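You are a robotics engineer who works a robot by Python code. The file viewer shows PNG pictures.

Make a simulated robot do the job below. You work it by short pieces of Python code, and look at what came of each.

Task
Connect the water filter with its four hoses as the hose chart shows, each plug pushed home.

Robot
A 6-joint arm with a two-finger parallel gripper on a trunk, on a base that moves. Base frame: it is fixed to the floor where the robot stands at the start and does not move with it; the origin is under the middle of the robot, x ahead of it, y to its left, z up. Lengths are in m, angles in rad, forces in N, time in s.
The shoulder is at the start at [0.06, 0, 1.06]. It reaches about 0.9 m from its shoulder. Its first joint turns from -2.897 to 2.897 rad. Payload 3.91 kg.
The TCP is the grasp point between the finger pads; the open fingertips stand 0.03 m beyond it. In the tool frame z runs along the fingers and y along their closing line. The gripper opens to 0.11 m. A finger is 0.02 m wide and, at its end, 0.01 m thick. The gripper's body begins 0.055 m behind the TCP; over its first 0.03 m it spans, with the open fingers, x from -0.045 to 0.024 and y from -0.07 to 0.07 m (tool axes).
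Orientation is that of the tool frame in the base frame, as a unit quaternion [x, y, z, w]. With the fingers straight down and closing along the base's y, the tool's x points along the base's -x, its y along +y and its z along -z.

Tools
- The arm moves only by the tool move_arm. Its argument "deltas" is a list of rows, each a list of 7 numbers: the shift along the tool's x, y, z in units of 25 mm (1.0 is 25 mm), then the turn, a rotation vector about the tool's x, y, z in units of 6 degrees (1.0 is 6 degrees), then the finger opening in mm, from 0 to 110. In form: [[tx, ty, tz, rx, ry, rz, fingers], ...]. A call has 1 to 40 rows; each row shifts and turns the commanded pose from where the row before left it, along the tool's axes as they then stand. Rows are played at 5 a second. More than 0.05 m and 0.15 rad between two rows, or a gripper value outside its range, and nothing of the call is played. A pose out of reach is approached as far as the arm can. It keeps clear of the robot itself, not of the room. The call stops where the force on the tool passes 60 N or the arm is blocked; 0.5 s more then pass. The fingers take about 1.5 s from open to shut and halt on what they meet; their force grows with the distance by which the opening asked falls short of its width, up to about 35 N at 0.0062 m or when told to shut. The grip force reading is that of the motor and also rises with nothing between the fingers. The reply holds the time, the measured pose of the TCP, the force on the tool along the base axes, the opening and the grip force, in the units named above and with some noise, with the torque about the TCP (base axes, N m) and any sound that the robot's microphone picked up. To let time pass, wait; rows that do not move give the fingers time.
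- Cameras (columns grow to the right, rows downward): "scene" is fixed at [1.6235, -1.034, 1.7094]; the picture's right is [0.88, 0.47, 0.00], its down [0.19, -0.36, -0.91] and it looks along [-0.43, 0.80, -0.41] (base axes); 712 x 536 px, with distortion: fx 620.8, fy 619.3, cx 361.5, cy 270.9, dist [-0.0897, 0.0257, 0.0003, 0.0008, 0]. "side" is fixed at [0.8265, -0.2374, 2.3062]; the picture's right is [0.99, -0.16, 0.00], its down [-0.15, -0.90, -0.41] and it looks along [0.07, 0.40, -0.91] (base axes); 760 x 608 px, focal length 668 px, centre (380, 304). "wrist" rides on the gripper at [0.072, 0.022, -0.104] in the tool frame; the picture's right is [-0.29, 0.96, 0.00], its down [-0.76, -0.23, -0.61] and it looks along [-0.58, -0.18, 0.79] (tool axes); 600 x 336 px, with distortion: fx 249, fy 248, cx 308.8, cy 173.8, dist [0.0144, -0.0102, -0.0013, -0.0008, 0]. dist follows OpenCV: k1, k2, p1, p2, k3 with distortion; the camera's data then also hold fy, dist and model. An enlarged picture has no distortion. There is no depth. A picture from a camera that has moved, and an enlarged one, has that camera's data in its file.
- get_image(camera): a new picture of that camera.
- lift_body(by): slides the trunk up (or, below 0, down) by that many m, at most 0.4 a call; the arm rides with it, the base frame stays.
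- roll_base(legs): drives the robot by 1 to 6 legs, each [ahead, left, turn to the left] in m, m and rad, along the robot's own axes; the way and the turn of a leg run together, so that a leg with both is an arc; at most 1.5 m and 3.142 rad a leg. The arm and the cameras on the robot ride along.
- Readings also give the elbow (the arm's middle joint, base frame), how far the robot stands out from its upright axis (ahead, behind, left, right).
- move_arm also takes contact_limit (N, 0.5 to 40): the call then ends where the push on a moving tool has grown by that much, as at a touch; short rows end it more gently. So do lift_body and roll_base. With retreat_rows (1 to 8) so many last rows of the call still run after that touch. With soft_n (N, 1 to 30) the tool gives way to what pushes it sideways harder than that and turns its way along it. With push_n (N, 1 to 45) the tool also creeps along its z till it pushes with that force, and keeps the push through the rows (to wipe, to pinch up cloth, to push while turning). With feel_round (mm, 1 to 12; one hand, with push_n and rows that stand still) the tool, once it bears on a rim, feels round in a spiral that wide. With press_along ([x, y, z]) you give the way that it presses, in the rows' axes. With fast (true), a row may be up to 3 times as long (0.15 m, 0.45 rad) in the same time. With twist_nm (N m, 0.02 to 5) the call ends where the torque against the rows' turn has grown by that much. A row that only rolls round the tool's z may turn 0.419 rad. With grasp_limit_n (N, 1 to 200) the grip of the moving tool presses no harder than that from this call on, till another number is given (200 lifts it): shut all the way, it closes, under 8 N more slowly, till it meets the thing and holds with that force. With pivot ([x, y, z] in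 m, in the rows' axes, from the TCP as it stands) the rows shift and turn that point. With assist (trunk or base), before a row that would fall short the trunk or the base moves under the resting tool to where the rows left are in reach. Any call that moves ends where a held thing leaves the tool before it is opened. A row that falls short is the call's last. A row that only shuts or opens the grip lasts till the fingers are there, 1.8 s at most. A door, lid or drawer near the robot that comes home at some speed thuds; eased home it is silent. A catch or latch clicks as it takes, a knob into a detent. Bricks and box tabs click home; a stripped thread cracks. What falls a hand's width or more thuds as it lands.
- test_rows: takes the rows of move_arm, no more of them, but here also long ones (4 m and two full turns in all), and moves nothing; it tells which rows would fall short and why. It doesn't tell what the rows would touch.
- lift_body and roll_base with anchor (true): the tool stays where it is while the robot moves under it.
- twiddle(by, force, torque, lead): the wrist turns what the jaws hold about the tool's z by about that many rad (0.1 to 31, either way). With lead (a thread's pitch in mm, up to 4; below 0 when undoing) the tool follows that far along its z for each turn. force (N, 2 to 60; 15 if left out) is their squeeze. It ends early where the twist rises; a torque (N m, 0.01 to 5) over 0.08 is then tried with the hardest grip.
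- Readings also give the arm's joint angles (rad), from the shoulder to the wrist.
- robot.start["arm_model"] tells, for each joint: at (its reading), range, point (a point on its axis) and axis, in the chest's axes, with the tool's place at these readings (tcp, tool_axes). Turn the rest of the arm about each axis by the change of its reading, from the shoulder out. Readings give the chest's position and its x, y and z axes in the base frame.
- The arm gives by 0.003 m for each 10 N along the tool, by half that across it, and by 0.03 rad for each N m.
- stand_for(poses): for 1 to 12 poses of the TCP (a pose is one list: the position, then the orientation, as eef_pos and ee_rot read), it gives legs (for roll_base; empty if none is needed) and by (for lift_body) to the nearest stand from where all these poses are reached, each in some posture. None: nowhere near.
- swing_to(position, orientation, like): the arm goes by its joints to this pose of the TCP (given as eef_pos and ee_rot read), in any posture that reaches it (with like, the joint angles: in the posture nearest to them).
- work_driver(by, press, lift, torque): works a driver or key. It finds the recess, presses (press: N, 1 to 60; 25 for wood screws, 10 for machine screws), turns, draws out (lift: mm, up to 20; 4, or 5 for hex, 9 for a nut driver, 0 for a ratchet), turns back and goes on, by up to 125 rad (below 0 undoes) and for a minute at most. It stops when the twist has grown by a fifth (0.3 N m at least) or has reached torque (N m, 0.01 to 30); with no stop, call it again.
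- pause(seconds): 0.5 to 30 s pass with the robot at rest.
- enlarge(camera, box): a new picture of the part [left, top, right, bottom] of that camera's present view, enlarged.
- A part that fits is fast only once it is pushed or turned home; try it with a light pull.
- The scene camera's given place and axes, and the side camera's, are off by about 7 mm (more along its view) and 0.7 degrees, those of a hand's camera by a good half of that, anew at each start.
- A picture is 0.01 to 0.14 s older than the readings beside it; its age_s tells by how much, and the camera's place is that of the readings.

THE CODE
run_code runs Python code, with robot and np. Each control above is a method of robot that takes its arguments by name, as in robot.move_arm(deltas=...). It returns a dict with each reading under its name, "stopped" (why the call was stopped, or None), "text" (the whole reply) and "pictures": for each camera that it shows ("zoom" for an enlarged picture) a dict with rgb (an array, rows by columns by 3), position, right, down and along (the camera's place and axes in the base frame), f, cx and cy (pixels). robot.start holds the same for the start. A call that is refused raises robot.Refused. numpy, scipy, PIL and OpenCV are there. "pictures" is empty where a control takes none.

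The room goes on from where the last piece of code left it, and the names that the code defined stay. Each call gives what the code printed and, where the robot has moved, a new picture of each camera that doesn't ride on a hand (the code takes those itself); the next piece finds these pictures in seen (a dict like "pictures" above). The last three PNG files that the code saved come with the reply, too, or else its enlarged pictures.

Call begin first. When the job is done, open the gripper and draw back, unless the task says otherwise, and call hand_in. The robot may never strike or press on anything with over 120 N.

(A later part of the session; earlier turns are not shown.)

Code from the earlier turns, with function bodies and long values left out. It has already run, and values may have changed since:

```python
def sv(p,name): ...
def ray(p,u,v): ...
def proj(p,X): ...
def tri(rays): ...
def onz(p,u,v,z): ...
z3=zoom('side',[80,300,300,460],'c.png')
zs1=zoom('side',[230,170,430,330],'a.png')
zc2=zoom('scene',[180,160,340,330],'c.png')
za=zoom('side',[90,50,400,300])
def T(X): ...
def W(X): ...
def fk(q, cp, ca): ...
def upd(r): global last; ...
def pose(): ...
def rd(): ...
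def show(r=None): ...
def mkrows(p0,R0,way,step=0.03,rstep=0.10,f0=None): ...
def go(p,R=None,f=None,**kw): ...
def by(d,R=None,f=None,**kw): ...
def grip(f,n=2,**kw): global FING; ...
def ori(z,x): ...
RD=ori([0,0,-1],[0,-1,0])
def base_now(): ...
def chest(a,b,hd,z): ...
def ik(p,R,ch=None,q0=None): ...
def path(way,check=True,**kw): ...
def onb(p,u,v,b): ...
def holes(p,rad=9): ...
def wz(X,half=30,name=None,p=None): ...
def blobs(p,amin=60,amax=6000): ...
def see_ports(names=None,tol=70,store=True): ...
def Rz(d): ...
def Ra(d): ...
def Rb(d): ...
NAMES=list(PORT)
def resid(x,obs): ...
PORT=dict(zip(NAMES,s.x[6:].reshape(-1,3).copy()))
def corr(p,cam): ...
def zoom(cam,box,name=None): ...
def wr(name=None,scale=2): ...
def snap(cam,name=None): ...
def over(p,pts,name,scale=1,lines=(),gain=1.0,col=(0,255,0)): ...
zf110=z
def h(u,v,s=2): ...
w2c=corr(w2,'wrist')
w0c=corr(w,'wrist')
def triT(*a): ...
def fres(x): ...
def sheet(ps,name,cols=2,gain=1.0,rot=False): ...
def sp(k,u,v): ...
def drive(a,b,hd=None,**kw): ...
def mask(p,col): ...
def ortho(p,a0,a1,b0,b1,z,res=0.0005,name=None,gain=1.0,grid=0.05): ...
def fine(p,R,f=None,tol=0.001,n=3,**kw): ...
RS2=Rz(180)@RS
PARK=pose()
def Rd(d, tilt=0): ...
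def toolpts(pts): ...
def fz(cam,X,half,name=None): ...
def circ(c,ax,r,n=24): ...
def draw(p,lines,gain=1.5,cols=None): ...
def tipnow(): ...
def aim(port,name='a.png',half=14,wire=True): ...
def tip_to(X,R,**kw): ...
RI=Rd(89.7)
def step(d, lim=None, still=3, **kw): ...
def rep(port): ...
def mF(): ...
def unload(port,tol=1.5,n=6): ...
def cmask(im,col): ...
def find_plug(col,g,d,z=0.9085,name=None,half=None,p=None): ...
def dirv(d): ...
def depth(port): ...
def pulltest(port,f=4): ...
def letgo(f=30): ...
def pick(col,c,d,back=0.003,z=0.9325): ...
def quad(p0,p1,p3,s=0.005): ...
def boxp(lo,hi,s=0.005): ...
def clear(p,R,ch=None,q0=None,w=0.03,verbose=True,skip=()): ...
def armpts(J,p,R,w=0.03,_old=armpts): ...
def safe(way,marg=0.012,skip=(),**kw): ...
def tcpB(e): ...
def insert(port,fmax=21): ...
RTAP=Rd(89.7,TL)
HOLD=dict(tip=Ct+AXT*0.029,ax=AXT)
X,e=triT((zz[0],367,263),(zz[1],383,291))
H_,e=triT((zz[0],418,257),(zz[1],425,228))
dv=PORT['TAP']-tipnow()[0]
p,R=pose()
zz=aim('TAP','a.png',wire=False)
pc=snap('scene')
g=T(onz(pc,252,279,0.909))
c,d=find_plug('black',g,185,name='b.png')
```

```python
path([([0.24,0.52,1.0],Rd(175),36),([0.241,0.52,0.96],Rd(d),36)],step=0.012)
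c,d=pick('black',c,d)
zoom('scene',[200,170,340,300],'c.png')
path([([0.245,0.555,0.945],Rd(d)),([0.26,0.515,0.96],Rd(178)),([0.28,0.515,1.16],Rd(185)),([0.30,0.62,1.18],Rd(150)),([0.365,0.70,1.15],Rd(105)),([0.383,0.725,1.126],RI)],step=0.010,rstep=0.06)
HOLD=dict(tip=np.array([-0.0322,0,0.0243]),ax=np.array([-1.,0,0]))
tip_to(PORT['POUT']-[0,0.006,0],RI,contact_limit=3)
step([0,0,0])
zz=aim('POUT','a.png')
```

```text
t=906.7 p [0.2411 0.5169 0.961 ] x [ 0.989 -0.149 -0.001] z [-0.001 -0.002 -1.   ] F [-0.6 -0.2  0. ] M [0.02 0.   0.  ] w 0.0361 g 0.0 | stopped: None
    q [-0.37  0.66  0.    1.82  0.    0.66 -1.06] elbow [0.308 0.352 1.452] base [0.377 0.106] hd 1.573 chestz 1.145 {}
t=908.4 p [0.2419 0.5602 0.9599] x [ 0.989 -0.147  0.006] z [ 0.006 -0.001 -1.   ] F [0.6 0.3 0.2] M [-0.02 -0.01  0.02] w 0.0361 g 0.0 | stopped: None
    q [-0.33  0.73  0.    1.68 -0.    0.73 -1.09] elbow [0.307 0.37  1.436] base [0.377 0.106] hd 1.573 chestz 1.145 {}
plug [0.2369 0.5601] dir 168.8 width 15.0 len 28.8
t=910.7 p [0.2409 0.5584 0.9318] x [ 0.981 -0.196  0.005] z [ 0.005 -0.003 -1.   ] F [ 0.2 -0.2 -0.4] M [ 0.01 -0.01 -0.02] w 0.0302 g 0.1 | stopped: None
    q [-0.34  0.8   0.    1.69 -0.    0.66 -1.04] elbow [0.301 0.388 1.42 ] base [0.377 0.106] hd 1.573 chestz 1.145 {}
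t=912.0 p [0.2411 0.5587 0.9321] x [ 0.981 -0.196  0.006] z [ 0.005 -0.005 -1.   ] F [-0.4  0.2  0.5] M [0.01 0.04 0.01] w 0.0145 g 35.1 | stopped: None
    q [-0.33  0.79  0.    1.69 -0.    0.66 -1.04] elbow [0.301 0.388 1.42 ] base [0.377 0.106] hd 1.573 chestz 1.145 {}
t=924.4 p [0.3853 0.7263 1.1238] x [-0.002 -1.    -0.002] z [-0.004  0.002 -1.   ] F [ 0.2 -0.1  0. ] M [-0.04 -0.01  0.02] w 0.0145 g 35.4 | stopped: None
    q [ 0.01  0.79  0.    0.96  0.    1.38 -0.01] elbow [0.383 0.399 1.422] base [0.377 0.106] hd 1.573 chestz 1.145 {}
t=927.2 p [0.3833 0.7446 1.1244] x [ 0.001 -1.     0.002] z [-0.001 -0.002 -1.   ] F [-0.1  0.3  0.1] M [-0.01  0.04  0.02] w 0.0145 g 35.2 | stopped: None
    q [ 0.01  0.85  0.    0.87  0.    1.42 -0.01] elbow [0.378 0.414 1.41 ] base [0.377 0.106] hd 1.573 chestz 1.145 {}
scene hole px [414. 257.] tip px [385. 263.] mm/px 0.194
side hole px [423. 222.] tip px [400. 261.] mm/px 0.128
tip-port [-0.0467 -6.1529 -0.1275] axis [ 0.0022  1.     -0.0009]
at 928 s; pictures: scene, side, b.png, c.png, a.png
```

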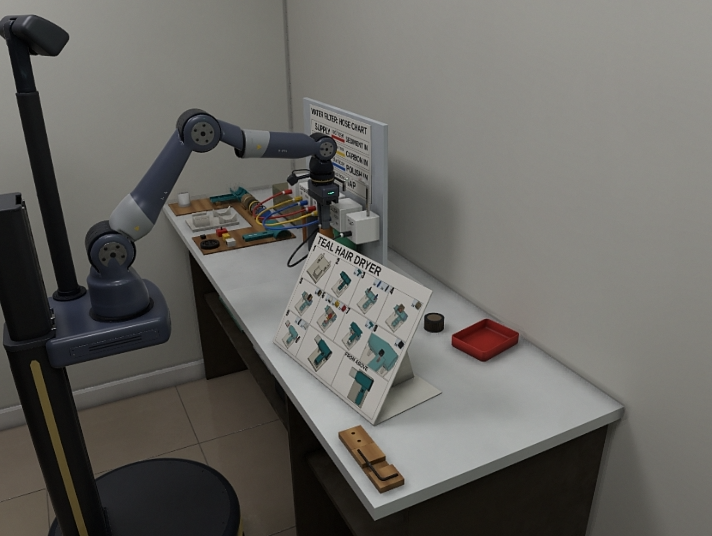

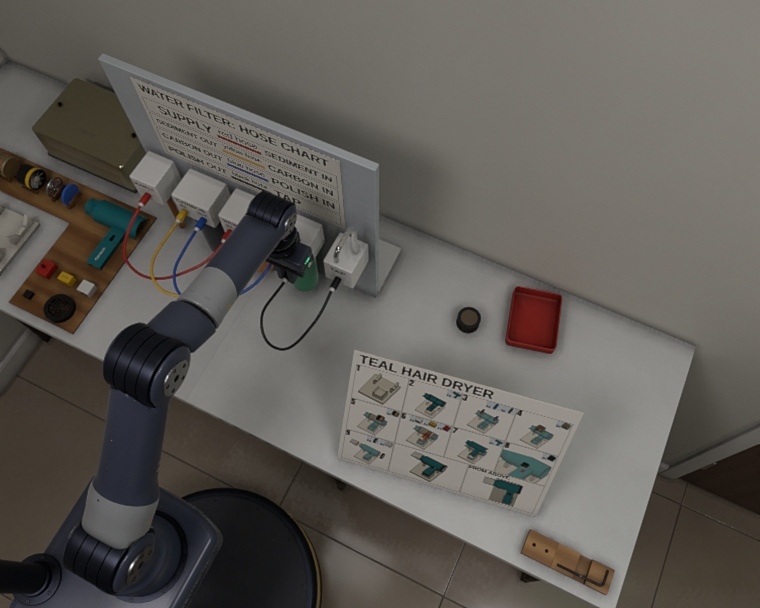

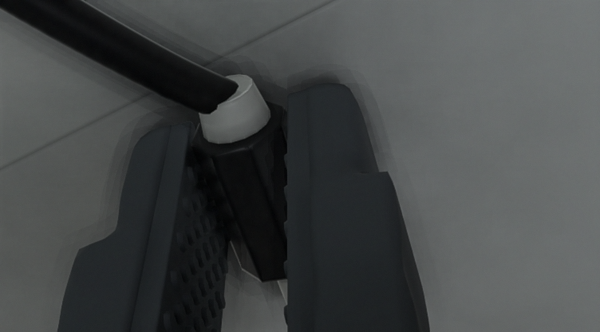

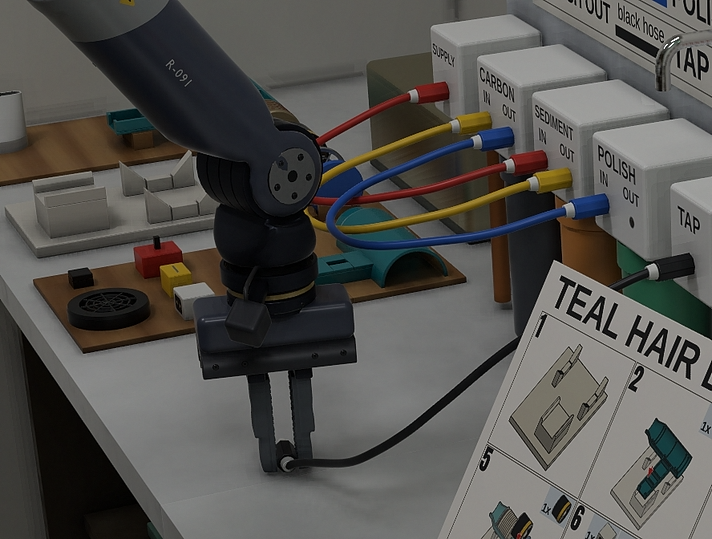

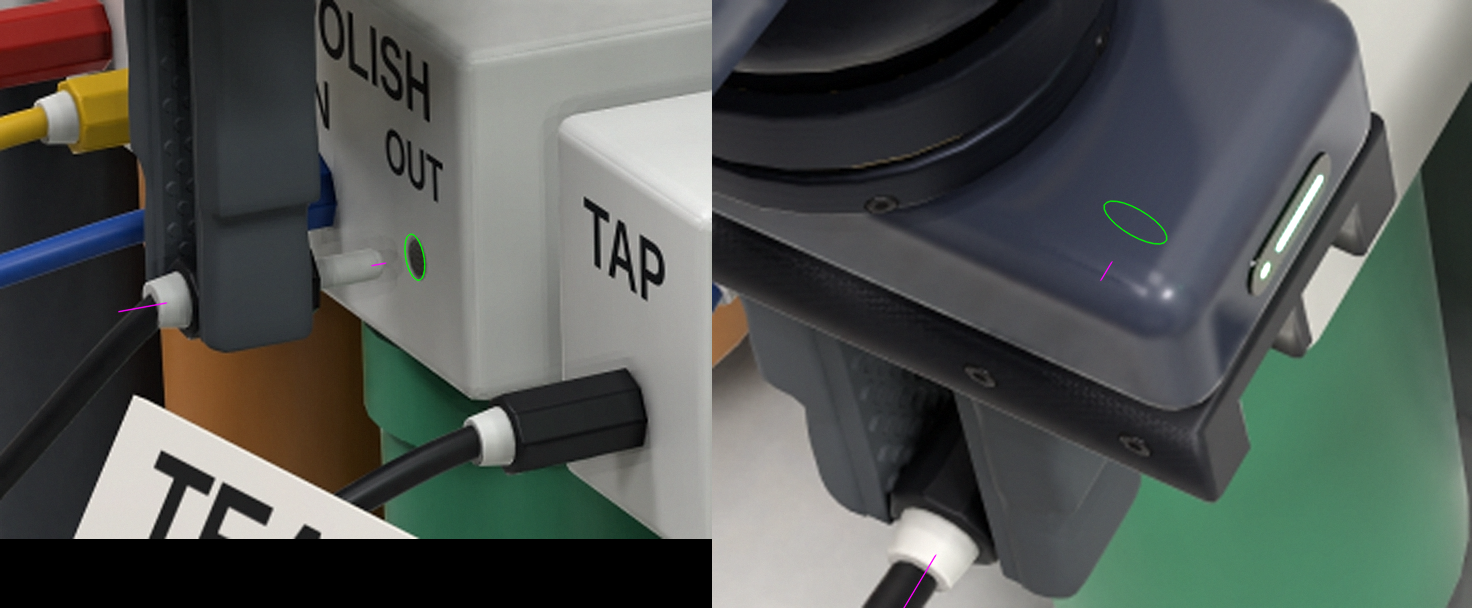

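```python
ok=insert('POUT')
if ok and depth('POUT')>0.0135:
    pulltest('POUT',2.5); letgo(28)
    go([0.37,0.66,1.25],RI,quiet=True)
    go([0.33,0.48,1.32],RI,quiet=True)
    drive(0.26,0.0)
    zz=aim('POUT','a.png',wire=False)
    zF1=zoom('scene',[230,150,390,290],'b.png'); zF2=zoom('side',[100,150,380,374],'c.png')
```

```text
tip-port mm [-0.1 -5.4 -1.4] F [-0.4 -0.   0. ] M [0.01 0.03 0.02] w 0.0145  ['mean force: [-0.13, 0.3, -0.25]']
tip-port mm [ 1.  -1.9 -2.1] F [ 0.1 -0.5  0. ] M [-0.02  0.03 -0.01] w 0.0145  ['mean force: [0.07, 0.29, -0.06]']
tip-port mm [-0.  -1.1 -1.9] F [-0.1  0.  -0.4] M [0.   0.   0.01] w 0.0145  ['mean force: [0.04, 0.17, 0.4]']
tip-port mm [ 0.4  1.  -2.7] F [-0.4  0.4  0.4] M [ 0.02 -0.02  0.01] w 0.0145  ['mean force: [-0.07, -0.28, -0.38]']
tip-port mm [ 1.5  2.8 -1.4] F [-1.2 -2.6  1.7] M [0.03 0.05 0.03] w 0.0145  ['mean force: [-2.79, -1.88, 2.32]']
tip-port mm [ 0.4  5.1 -1.2] F [-1.4 -1.1  2.4] M [0.05 0.02 0.02] w 0.0145  ['mean force: [-1.75, -1.33, 2.78]']
tip-port mm [ 0.5  6.1 -0.5] F [ 0.3 -4.7  1. ] M [-0.03  0.01 -0.01] w 0.0145  ['mean force: [-2.21, -2.55, 1.29]']
tip-port mm [ 0.5  6.7 -0.4] F [ 0.3 -4.4  2. ] M [-0.08 -0.03 -0.01] w 0.0144  ['mean force: [-2.84, -3.63, 1.16]']
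tip-port mm [ 0.6 10.3 -0.8] F [ 0.8 -2.9 -0.5] M [-0.07  0.03 -0.01] w 0.0144  ['mean force: [-1.91, -2.59, 0.17]']
tip-port mm [ 0.6 10.6 -0.5] F [-0.9 -6.5  1.1] M [-0.14 -0.    0.02] w 0.0144  ['mean force: [-4.13, -4.37, 0.36]']
tip-port mm [ 0.5 11.  -0.4] F [-0.1 -7.9  0.3] M [-0.19 -0.03  0.01] w 0.0144  ['mean force: [-4.24, -6.4, 0.15]']
tip-port mm [ 1.  13.1 -2.1] F [  2.1 -11.1   1.9] M [-0.22 -0.01 -0.05] w 0.0144  ['mean force: [-5.02, -9.4, 1.07]']
tip-port mm [ 0.1 15.3 -1. ] F [  0.7 -10.2  -0.8] M [-0.27 -0.05  0.  ] w 0.0144  ['mean force: [-5.5, -8.59, -0.38]', 'heard: snap']
tip-port mm [ 0.3 18.  -1.2] F [ -1.7 -11.6   0.1] M [-0.21  0.01  0.01] w 0.0144  ['mean force: [-8.18, -9.14, 0.59]']
tip-port mm [ 0.3 18.  -1.1] F [  1.3 -15.    1.2] M [-0.24  0.03  0.  ] w 0.0144  ['mean force: [-8.14, -11.77, 0.51]']
tip-port mm [ 0.3 18.  -1.2] F [  0.1 -17.2   0.2] M [-0.24  0.01 -0.02] w 0.0144  ['mean force: [-9.88, -13.5, 0.31]']
tip-port mm [ 0.3 18.  -1.2] F [ -0.9 -22.5   0.4] M [-0.37  0.04  0.  ] w 0.0144  ['mean force: [-13.14, -18.25, -0.1]']
heard ['snap'] depth 18.0
tip-port mm [ 0.2 18.1 -1. ] F [ 0.7  2.8 -0.4] M [ 0.05  0.03 -0.01] w 0.0144  ['mean force: [2.39, 2.4, -0.61]']
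pull: moved -0.0 mm at 3.3 N
tip-port mm [ 0.2 18.1 -1. ] F [ 1.6  3.7 -1. ] M [ 0.06 -0.03 -0.04] w 0.0144  ['mean force: [2.74, 2.67, -0.72]']
t=952.5 p [0.3836 0.7684 1.1237] x [-0.    -1.    -0.003] z [-0.001  0.003 -1.   ] F [ 1.  -0.6  0.5] M [-0.   -0.03  0.  ] w 0.0284 g 0.1 | stopped: None
    q [ 0.01  0.92  0.    0.74  0.    1.48 -0.01] elbow [0.381 0.433 1.39 ] base [0.377 0.106] hd 1.573 chestz 1.145 {}
t=954.7 p [0.3826 0.7581 1.1855] x [-0.    -1.    -0.003] z [-0.001  0.003 -1.   ] F [ 0.6 -0.1  0.6] M [-0.01  0.05 -0.01] w 0.0284 g 0.0 | stopped: None
    q [ 0.01  0.86  0.    0.66  0.    1.62 -0.  ] elbow [0.383 0.42  1.408] base [0.377 0.106] hd 1.573 chestz 1.145 {}
t=959.8 p [0.2137 0.3727 1.3228] x [ 0.002 -1.    -0.001] z [-0.002  0.001 -1.   ] F [-0.1 -0.2 -0.3] M [-0.01 -0.02  0.05] w 0.0284 g 0.1 | stopped: None
    q [-0.15  0.04  0.    1.4   0.    1.71  0.16] elbow [0.266 0.041 1.51 ] base [ 0.266 -0.006] hd 1.576 chestz 1.146 {}
scene hole px [414. 257.] tip px [-1892.  -700.] mm/px 0.194
side hole px [423. 222.] tip px [-3104.  1663.] mm/px 0.128
tip-port [-169.8456 -378.0397  198.2298] axis [-0.0023  1.      0.0009]
at 960 s; pictures: scene, side, a.png, b.png, c.png
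```

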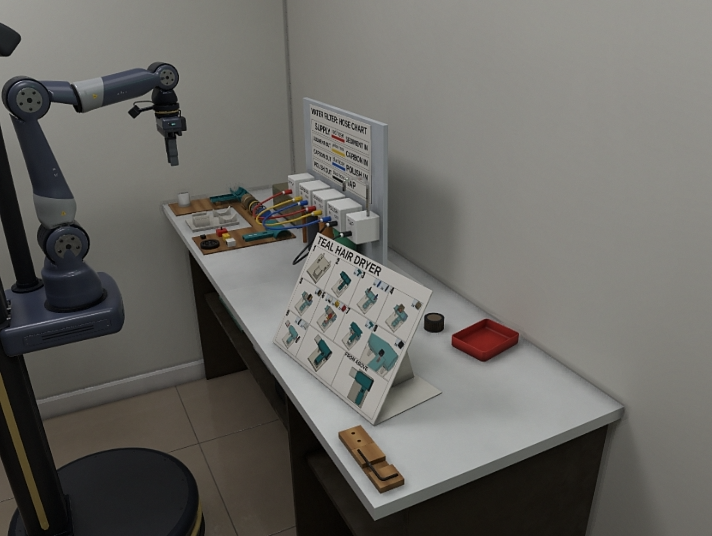

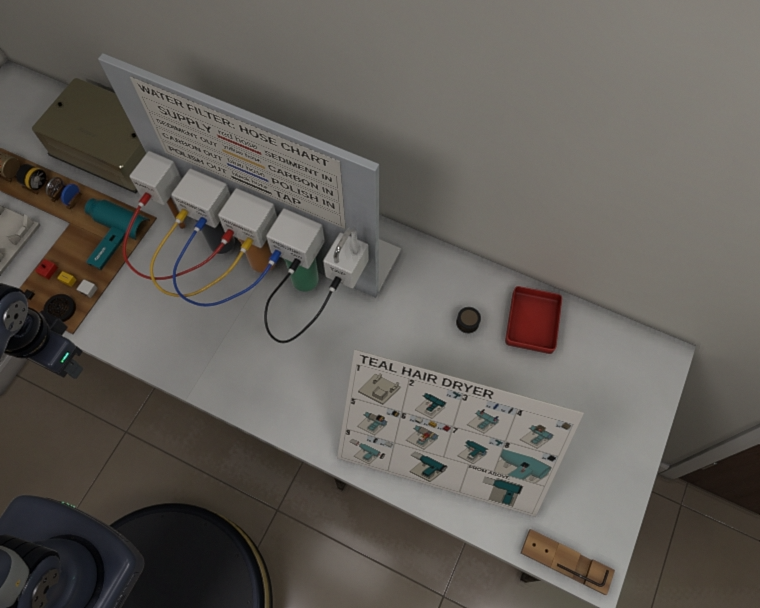

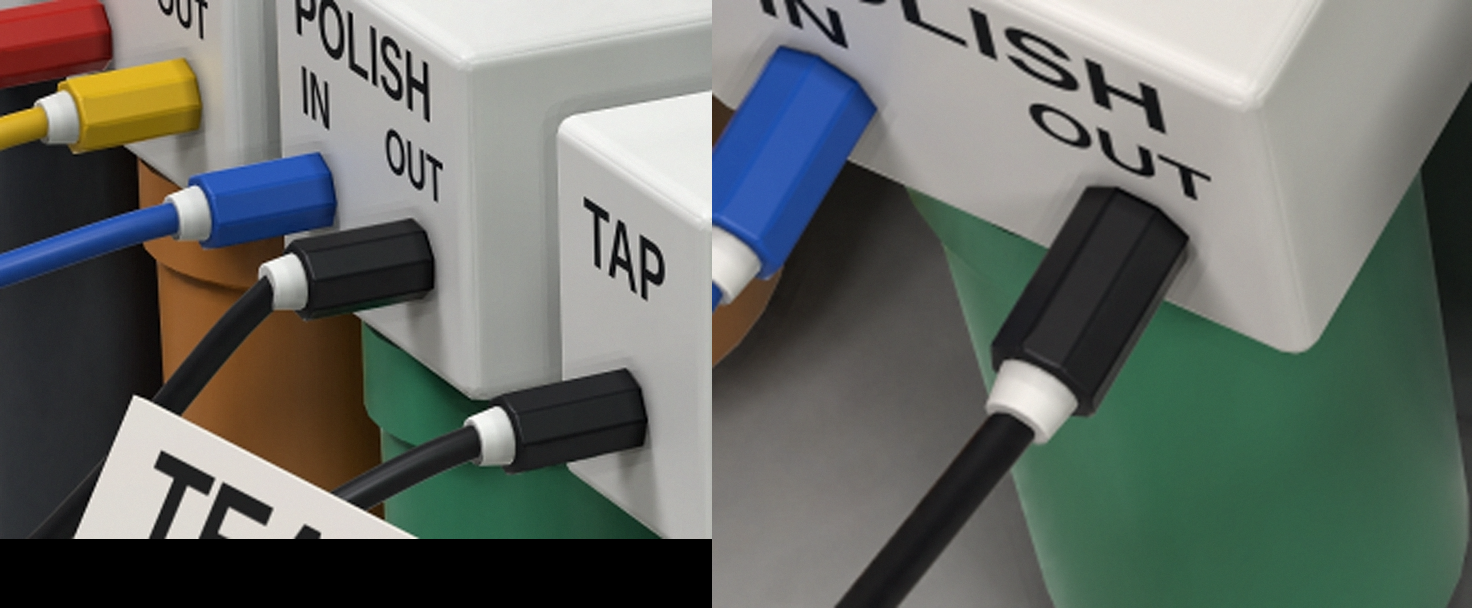

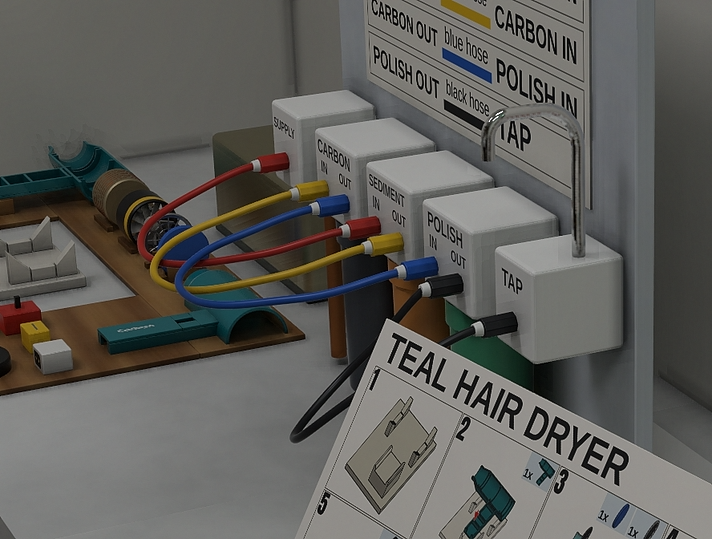

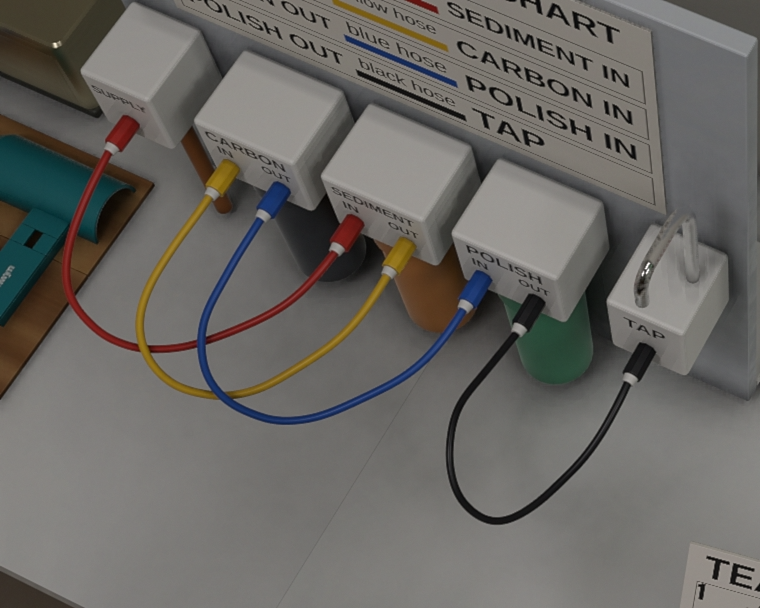

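```python
REF={n:(fz('scene',PORT[n]-[0,0.015,0],12),fz('side',PORT[n]-[0,0.015,0],14)) for n in NAMES}
def curve3d(pts_side,col):
    m=cmask(zF1['rgb'],col); m[:, 420:]=False if col!='black' else m[:,420:]
    for uv in pts_side:
        o,dd=ray(zF2,*uv); zs=np.arange(0.93,1.12,0.001); X=o+np.outer((zs-o[2])/dd[2],dd); px=proj(zF1,X).round().astype(int)
        okk=[i for i,(u,v) in enumerate(px) if 0<=u<712 and 0<=v<539 and m[v,u]]
        groups=np.split(np.array(okk),np.nonzero(np.diff(okk)>1)[0]+1) if okk else []
        print(col,uv,[T(X[g_].mean(0)).round(3) for g_ in groups])
curve3d([(68,270),(90,327),(135,347),(200,343),(280,308)],'red')
curve3d([(150,290),(141,335),(165,380),(215,397),(300,364)],'yellow')
curve3d([(215,295),(202,345),(225,400),(285,421),(380,389)],'blue')
print('black tip',triT((zF2,490,521),(zF1,295,438)))
c0=T(onz(w0c,*h(294,173),0.902)); print('sign2 front-left',c0)
for n,pt in [('foot rear-left',(412,153)),('prop1 rear',(331,184)),('prop1 front',(205,28)),('prop2 rear',(148,289)),('foot rear right',(112,323))]:
    print(n,T(onz(w2c,*h(*pt),0.903)))
print('prop top',triT((zf110,*h(-1,-1)),(w2c,1,1))[1])
zoom('scene',[350,300,460,430],'a.png');
```

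```text
red (68, 270) [array([-0.   ,  0.679,  1.017]), array([0.037, 0.66 , 1.076])]
red (90, 327) [array([0.072, 0.631, 1.061])]
red (135, 347) [array([0.046, 0.664, 0.943]), array([0.048, 0.663, 0.947]), array([0.117, 0.629, 1.069]), array([0.13 , 0.622, 1.093]), array([0.134, 0.62 , 1.1  ])]
red (200, 343) [array([0.16 , 0.653, 1.07 ])]
red (280, 308) [array([0.207, 0.699, 1.087])]
yellow (150, 290) [array([0.023, 0.718, 0.934]), array([0.025, 0.717, 0.94 ]), array([0.027, 0.715, 0.943]), array([0.067, 0.694, 1.011]), array([0.107, 0.671, 1.082])]
yellow (141, 335) [array([0.044, 0.677, 0.942]), array([0.046, 0.675, 0.946]), array([0.051, 0.673, 0.954]), array([0.091, 0.652, 1.026]), array([0.117, 0.639, 1.072])]
yellow (165, 380) [array([0.097, 0.644, 0.964]), array([0.098, 0.643, 0.967]), array([0.104, 0.64 , 0.978]), array([0.141, 0.621, 1.048])]
yellow (215, 397) [array([0.154, 0.642, 0.989]), array([0.159, 0.639, 0.998]), array([0.163, 0.637, 1.007]), array([0.191, 0.621, 1.063]), array([0.204, 0.614, 1.088]), array([0.212, 0.609, 1.106])]
yellow (300, 364) [array([0.212, 0.687, 1.016]), array([0.241, 0.668, 1.076])]
blue (215, 295) [array([0.117, 0.712, 1.012]), array([0.156, 0.687, 1.086])]
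blue (202, 345) [array([0.14 , 0.665, 1.027]), array([0.171, 0.647, 1.087]), array([0.184, 0.639, 1.111])]
blue (225, 400) [array([0.203, 0.62 , 1.071]), array([0.219, 0.611, 1.103]), array([0.227, 0.607, 1.118])]
blue (285, 421) [array([0.253, 0.624, 1.072]), array([0.273, 0.612, 1.116])]
blue (380, 389) [array([0.308, 0.674, 1.083])]
black tip (array([0.4115, 0.6355, 1.0147]), array([0.0009, 0.0009]))
sign2 front-left [0.6168 0.492  0.902 ]
foot rear-left [0.5803 0.6796 0.903 ]
prop1 rear [0.6657 0.6829 0.903 ]
prop1 front [0.6831 0.5517 0.903 ]
prop2 rear [0.9187 0.7236 0.903 ]
foot rear right [0.9933 0.7466 0.903 ]
prop top [0.0362 0.0362]
at 960 s; pictures: a.png
```

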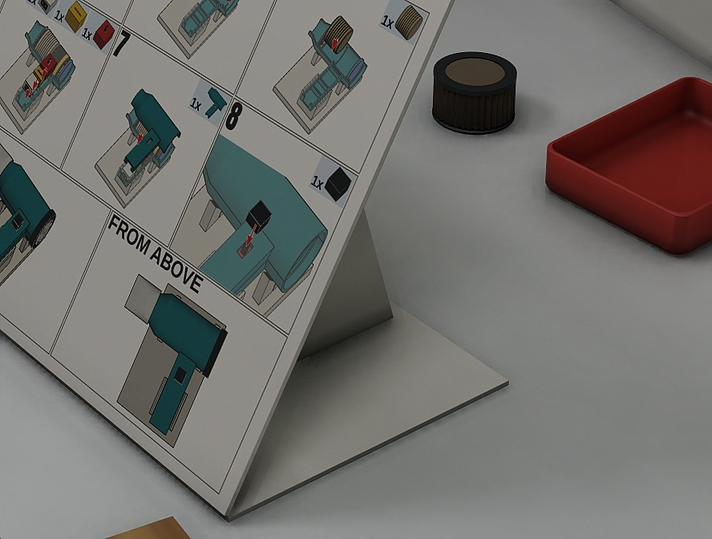

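```python
for n,a_,b_ in [('top left',(za,112,369),(zc2,414,55)),('top right',(zs1,331,446),(zc2,570,171)),('bot left',(z3,186,76),(zc2,297,314)),('bot right',(z3,738,354),(zc2,428,478))]:
    print(n,triT((corr(a_[0],'side'),*a_[1:]),(corr(b_[0],'scene'),*b_[1:])))
go([0.266,0.35,1.32],RD,90,quiet=True)
drive(0.26,-0.19); drive(0.26,-0.19,0); drive(1.37,-0.19); drive(1.37,-0.19,-np.pi/2); drive(1.373,-0.499,-np.pi/2)
go([1.376,-0.93,1.29],Rz(180)@RD)
w=wr('a.png')
ortho(w,1.12,1.64,-1.08,-0.92,1.165,0.0005,'b.png'); print(PARK[0])
```

```text
top left (array([0.0489, 0.7314, 1.1656]), array([0.0002, 0.0002]))
top right (array([0.4668, 0.7201, 1.1656]), array([0.0006, 0.0006]))
bot left (array([0.0421, 0.583 , 0.9025]), array([0.0001, 0.0001]))
bot right (array([0.4621, 0.5734, 0.9034]), array([0.0003, 0.0003]))
t=962.2 p [0.2583 0.1676 1.3204] x [ 0.005 -1.     0.004] z [ 0.003 -0.004 -1.   ] F [ 0.  -0.4  0. ] M [-0.   -0.01  0.  ] w 0.0904 g 0.0 | stopped: None
    q [ 0.   -0.04  0.    1.47 -0.    1.72 -0.  ] elbow [ 0.259 -0.171  1.509] base [ 0.263 -0.183] hd 1.576 chestz 1.145 {}
t=966.6 p [ 0.609  -0.191   1.3192] x [-1.    -0.005  0.003] z [-0.003 -0.005 -1.   ] F [-0.   0.2 -0.1] M [ 0.02  0.02 -0.02] w 0.0904 g 0.1 | stopped: None
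    q [ 0.   -0.04  0.    1.47 -0.    1.72 -0.  ] elbow [ 0.272 -0.189  1.507] base [ 0.253 -0.193] hd 0.010 chestz 1.145 {}
t=972.4 p [ 1.7139 -0.1934  1.3205] x [-1.    -0.001  0.001] z [-0.001 -0.003 -1.   ] F [ 0.5 -0.5 -0.1] M [ 0.01  0.01 -0.03] w 0.0904 g 0.1 | stopped: None
    q [ 0.   -0.04  0.    1.47 -0.    1.72 -0.  ] elbow [ 1.379 -0.192  1.507] base [ 1.366 -0.189] hd 0.004 chestz 1.145 {}
t=976.8 p [ 1.357  -0.5461  1.3199] x [0.026 1.    0.003] z [-0.005  0.003 -1.   ] F [-0.4 -0.8  0.2] M [-0.01 -0.01  0.  ] w 0.0904 g 0.1 | stopped: None
    q [ 0.   -0.04  0.    1.47 -0.    1.72 -0.  ] elbow [ 1.367 -0.21   1.51 ] base [ 1.365 -0.196] hd -1.594 chestz 1.144 {}
t=979.2 p [ 1.3726 -0.8524  1.3209] x [0.007 1.    0.002] z [-0.004  0.002 -1.   ] F [ 0.6 -0.5 -0.4] M [-0.01 -0.01 -0.01] w 0.0904 g 0.1 | stopped: None
    q [ 0.   -0.04  0.    1.47 -0.    1.72 -0.  ] elbow [ 1.373 -0.517  1.51 ] base [ 1.379 -0.506] hd -1.576 chestz 1.145 {}
t=980.4 p [ 1.3754 -0.9298  1.2912] x [-0.002  1.     0.004] z [ 0.005  0.004 -1.   ] F [ 1.  -0.5 -0.5] M [0.01 0.02 0.  ] w 0.0904 g 0.0 | stopped: None
    q [-0.    0.17  0.    1.35  0.    1.62 -0.  ] elbow [ 1.375 -0.593  1.509] base [ 1.379 -0.506] hd -1.576 chestz 1.145 {}
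[ 1.3758 -1.0043  1.1523]
at 980 s; pictures: scene, side, a.png, b.png
```

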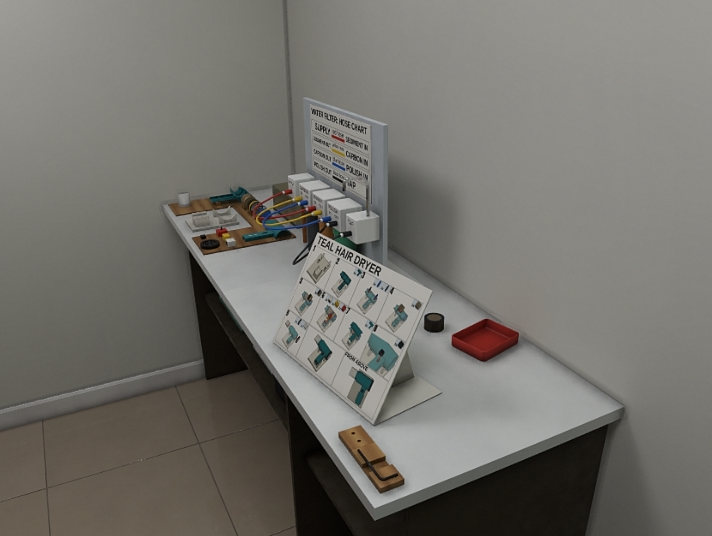

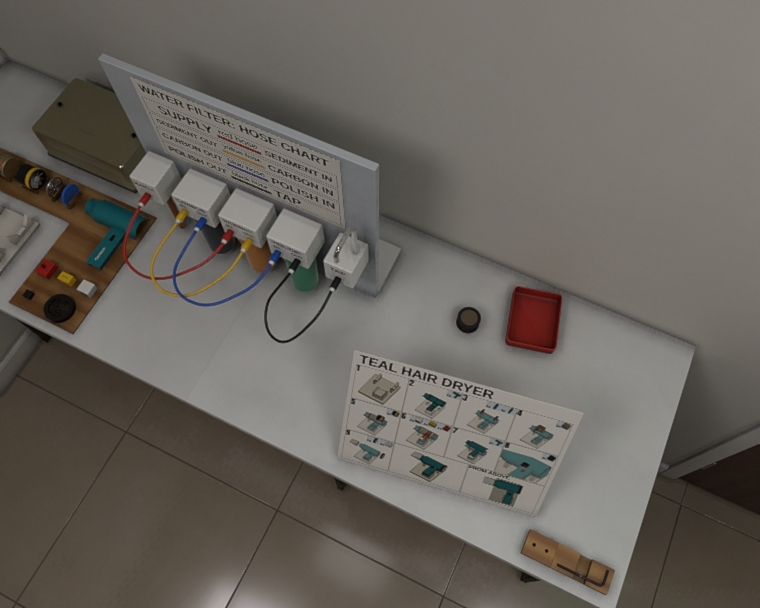

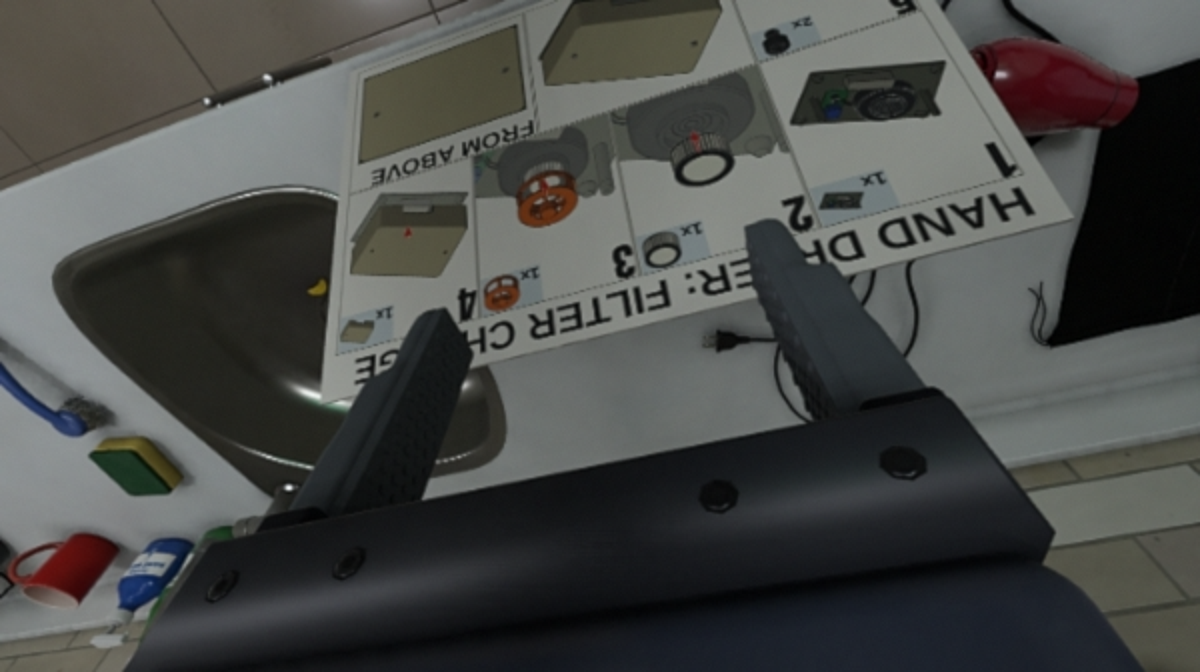

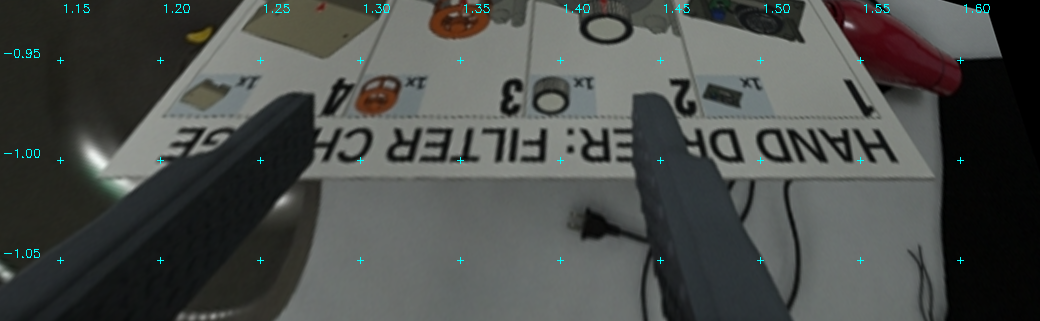

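```python
import inspect
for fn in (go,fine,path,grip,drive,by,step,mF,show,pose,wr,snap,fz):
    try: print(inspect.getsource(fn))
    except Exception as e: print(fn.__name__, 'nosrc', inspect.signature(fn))
show()
wr('w_a')
```

```text
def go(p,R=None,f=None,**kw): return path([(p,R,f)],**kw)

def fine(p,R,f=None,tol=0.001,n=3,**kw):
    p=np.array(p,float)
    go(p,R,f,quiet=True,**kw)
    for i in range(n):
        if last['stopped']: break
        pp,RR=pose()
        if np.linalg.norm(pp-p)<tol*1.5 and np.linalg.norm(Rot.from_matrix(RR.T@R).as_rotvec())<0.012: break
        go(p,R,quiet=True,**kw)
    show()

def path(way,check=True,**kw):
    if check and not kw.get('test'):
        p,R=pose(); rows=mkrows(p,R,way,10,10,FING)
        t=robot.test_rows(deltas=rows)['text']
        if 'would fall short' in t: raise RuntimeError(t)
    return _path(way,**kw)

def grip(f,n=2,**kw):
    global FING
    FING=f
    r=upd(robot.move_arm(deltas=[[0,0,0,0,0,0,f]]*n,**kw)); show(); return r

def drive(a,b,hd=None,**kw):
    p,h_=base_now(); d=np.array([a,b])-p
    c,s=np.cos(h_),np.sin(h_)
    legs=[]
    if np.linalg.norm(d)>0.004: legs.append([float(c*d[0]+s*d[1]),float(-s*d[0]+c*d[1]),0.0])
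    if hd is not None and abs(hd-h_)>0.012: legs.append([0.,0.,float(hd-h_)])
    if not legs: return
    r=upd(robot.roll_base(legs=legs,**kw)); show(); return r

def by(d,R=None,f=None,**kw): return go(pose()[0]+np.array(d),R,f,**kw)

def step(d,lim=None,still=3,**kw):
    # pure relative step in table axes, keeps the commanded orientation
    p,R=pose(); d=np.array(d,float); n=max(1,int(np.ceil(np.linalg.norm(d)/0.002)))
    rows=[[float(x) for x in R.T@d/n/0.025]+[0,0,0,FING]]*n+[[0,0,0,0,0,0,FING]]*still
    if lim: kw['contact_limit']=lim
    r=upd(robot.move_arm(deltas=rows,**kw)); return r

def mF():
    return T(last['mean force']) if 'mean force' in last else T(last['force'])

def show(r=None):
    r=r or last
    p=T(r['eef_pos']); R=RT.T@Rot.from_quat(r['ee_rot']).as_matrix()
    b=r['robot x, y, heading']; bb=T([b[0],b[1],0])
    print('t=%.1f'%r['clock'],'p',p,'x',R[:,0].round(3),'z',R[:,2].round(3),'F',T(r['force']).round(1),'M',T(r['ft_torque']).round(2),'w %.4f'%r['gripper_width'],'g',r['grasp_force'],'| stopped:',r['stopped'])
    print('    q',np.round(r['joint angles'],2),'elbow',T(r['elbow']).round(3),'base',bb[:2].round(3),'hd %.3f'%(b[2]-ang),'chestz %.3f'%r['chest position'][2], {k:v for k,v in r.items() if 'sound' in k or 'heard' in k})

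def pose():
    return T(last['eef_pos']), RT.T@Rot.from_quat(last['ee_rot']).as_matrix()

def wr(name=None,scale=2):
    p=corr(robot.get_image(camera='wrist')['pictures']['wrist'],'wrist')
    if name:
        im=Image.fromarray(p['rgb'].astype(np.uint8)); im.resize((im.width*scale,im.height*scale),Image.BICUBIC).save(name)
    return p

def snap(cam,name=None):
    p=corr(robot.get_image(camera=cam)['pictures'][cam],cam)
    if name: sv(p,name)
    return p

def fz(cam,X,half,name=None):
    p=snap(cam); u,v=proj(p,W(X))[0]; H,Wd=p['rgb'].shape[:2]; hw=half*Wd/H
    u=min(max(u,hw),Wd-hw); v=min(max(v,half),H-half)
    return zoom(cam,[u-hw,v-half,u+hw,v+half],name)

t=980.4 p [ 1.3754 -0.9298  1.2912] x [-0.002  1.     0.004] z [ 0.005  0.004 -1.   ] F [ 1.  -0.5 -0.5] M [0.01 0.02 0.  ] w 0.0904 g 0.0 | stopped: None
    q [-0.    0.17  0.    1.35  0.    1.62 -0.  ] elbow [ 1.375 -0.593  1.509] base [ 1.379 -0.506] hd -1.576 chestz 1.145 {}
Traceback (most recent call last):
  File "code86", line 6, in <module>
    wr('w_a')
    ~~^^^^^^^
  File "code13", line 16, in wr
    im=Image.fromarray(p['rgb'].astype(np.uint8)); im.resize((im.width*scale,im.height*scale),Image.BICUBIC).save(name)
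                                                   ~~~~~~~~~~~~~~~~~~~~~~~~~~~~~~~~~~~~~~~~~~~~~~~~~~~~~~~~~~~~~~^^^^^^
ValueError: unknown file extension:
at 980 s; pictures: none, as the robot has not moved
```

```python
go([1.376,-0.93,1.26],Rz(180)@ori([0,-0.2,-1],[1,0,0]),90)
go([1.377,-0.995,1.215],RS2,90)
wr('w_a.png')
```

```text
t=984.1 p [ 1.3742 -0.9294  1.259 ] x [-1.     0.001  0.003] z [-0.003  0.195 -0.981] F [ 0.3 -0.4 -0.5] M [0.03 0.02 0.02] w 0.0904 g 0.0 | stopped: None
    q [-0.    0.29  0.    1.32 -0.    1.73 -1.57] elbow [ 1.374 -0.632  1.503] base [ 1.379 -0.506] hd -1.576 chestz 1.145 {}
t=985.4 p [ 1.3772 -0.9954  1.2137] x [-1.    -0.001  0.001] z [-0.001  0.496 -0.868] F [ 0.  -0.2 -0.9] M [-0.01  0.   -0.01] w 0.0904 g 0.1 | stopped: None
    q [-0.01  0.67  0.    0.98  0.    2.01 -1.56] elbow [ 1.377 -0.764  1.45 ] base [ 1.379 -0.506] hd -1.576 chestz 1.145 {}
at 985 s; pictures: scene, side, w_a.png
```

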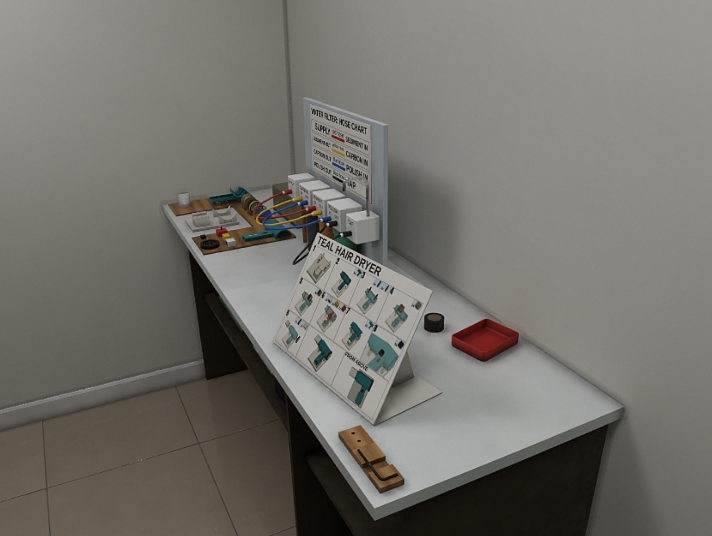

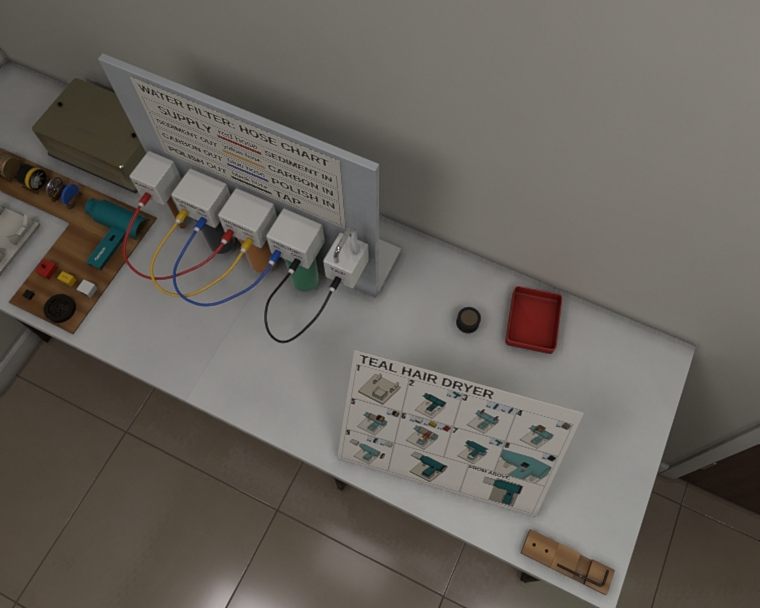

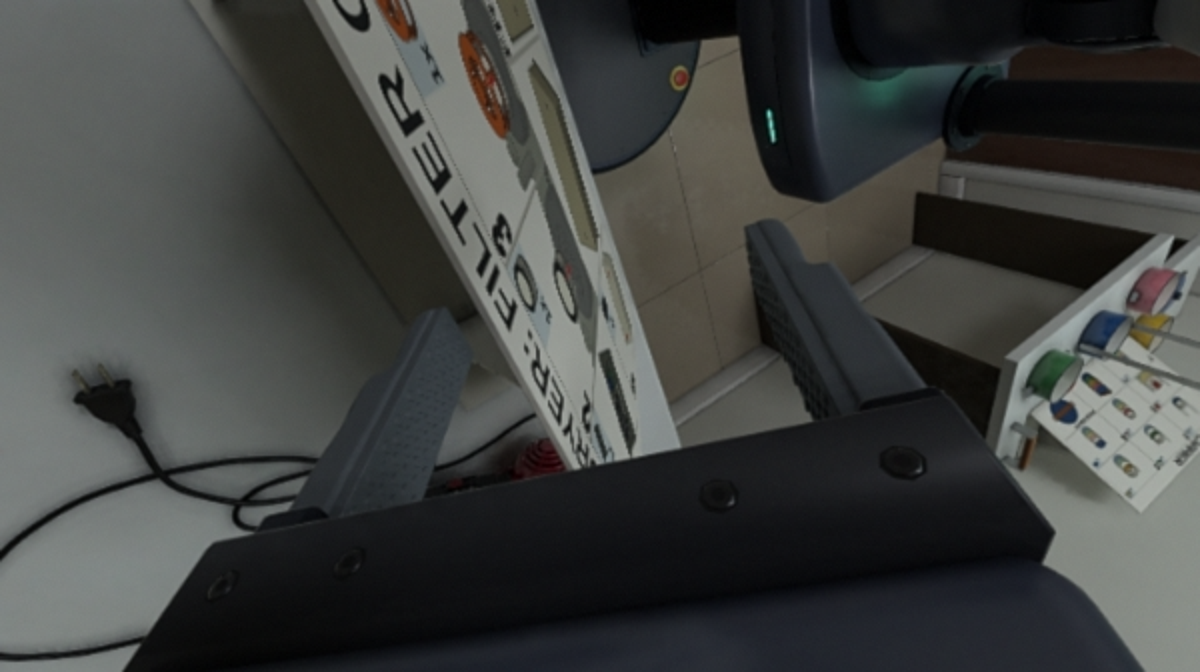

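```python
go([1.378,-1.010,1.185],RS2,90,contact_limit=3)
fine([1.378,-1.0035,1.152],RS2,contact_limit=3)
wr('w_a.png')
```

```text
t=987.9 p [ 1.3788 -1.0088  1.1876] x [-1.     0.001  0.001] z [-0.001  0.497 -0.868] F [-0.8  0.6  0.2] M [-0.01  0.   -0.02] w 0.0904 g 0.0 | stopped: None
    q [-0.01  0.73  0.    0.97  0.    1.96 -1.56] elbow [ 1.375 -0.78   1.434] base [ 1.379 -0.506] hd -1.576 chestz 1.145 {}
t=991.9 p [ 1.3776 -1.0041  1.152 ] x [-1.     0.001 -0.005] z [ 0.005  0.503 -0.864] F [-0.2 -0.5  0.1] M [-0.02  0.03  0.01] w 0.0904 g 0.1 | stopped: None
    q [-0.01  0.75  0.    1.04  0.01  1.87 -1.57] elbow [ 1.376 -0.784  1.433] base [ 1.379 -0.506] hd -1.576 chestz 1.145 {}
at 992 s; pictures: scene, side, w_a.png
```

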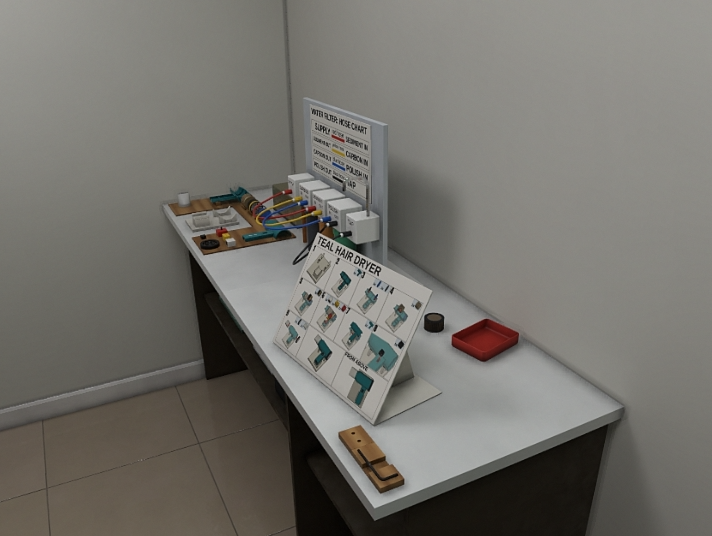

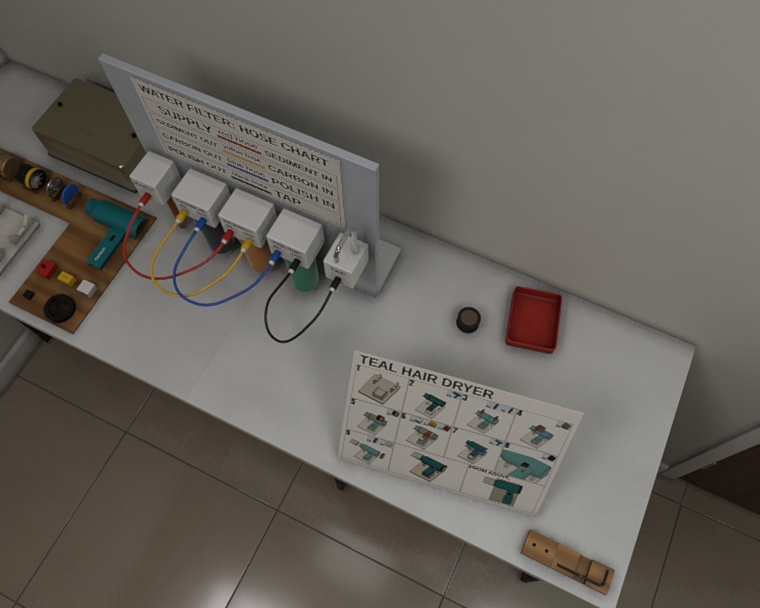

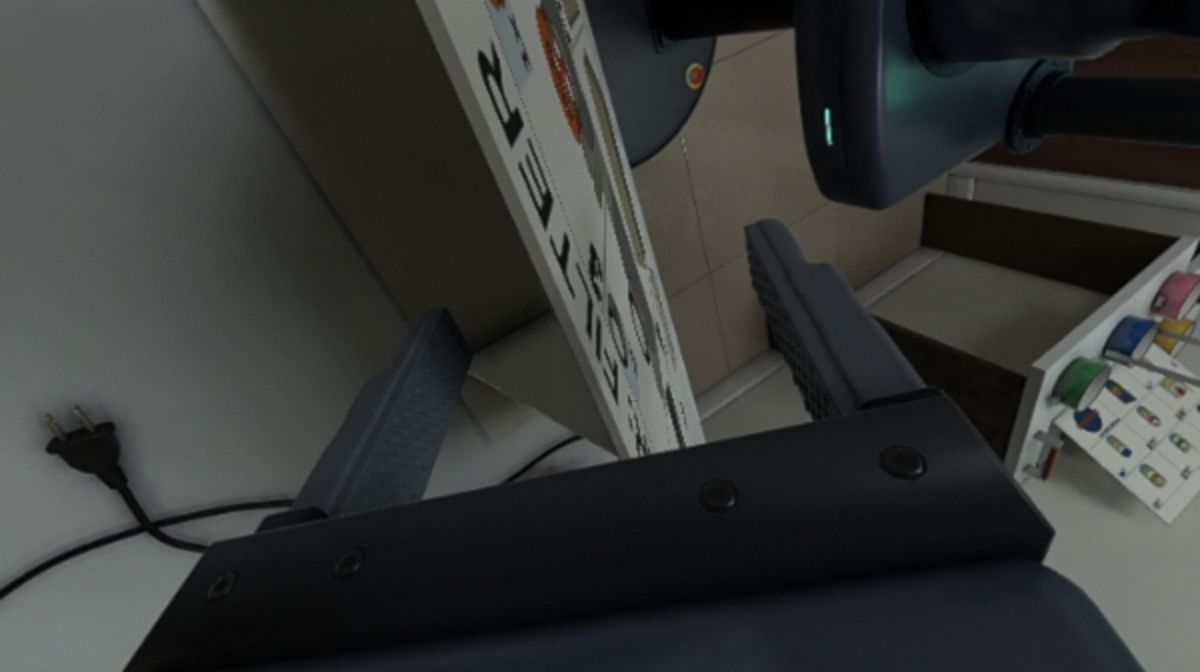

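```python
grip(20,2); grip(0,4)
step([0,0,0.012],still=5); show(); print(mF())
wr('w_a.png')
```

```text
t=993.2 p [ 1.3778 -1.0035  1.1519] x [-1.     0.002 -0.001] z [ 0.002  0.506 -0.862] F [ 0.1  0.9 -0.2] M [-0.03  0.04 -0.01] w 0.0200 g 0.0 | stopped: None
    q [-0.01  0.75  0.    1.05  0.    1.88 -1.57] elbow [ 1.376 -0.784  1.433] base [ 1.379 -0.506] hd -1.576 chestz 1.145 {}
t=994.6 p [ 1.3774 -1.004   1.1523] x [-1.    -0.    -0.001] z [ 0.001  0.502 -0.865] F [-0.6  1.   0.6] M [-0.14  0.06 -0.03] w 0.0028 g 35.0 | stopped: None
    q [-0.01  0.75  0.    1.04  0.    1.87 -1.57] elbow [ 1.376 -0.784  1.433] base [ 1.379 -0.506] hd -1.576 chestz 1.145 {}
t=996.9 p [ 1.3776 -1.0046  1.1637] x [-1.     0.    -0.004] z [ 0.003  0.501 -0.865] F [ 0.2 -0.7 -2.9] M [-0.14 -0.01 -0.02] w 0.0028 g 34.6 | stopped: None
    q [-0.01  0.74  0.    1.03  0.    1.9  -1.57] elbow [ 1.376 -0.784  1.435] base [ 1.379 -0.506] hd -1.576 chestz 1.145 {}
[ 0.0461 -0.5177 -2.61  ]
at 997 s; pictures: scene, side, w_a.png
```

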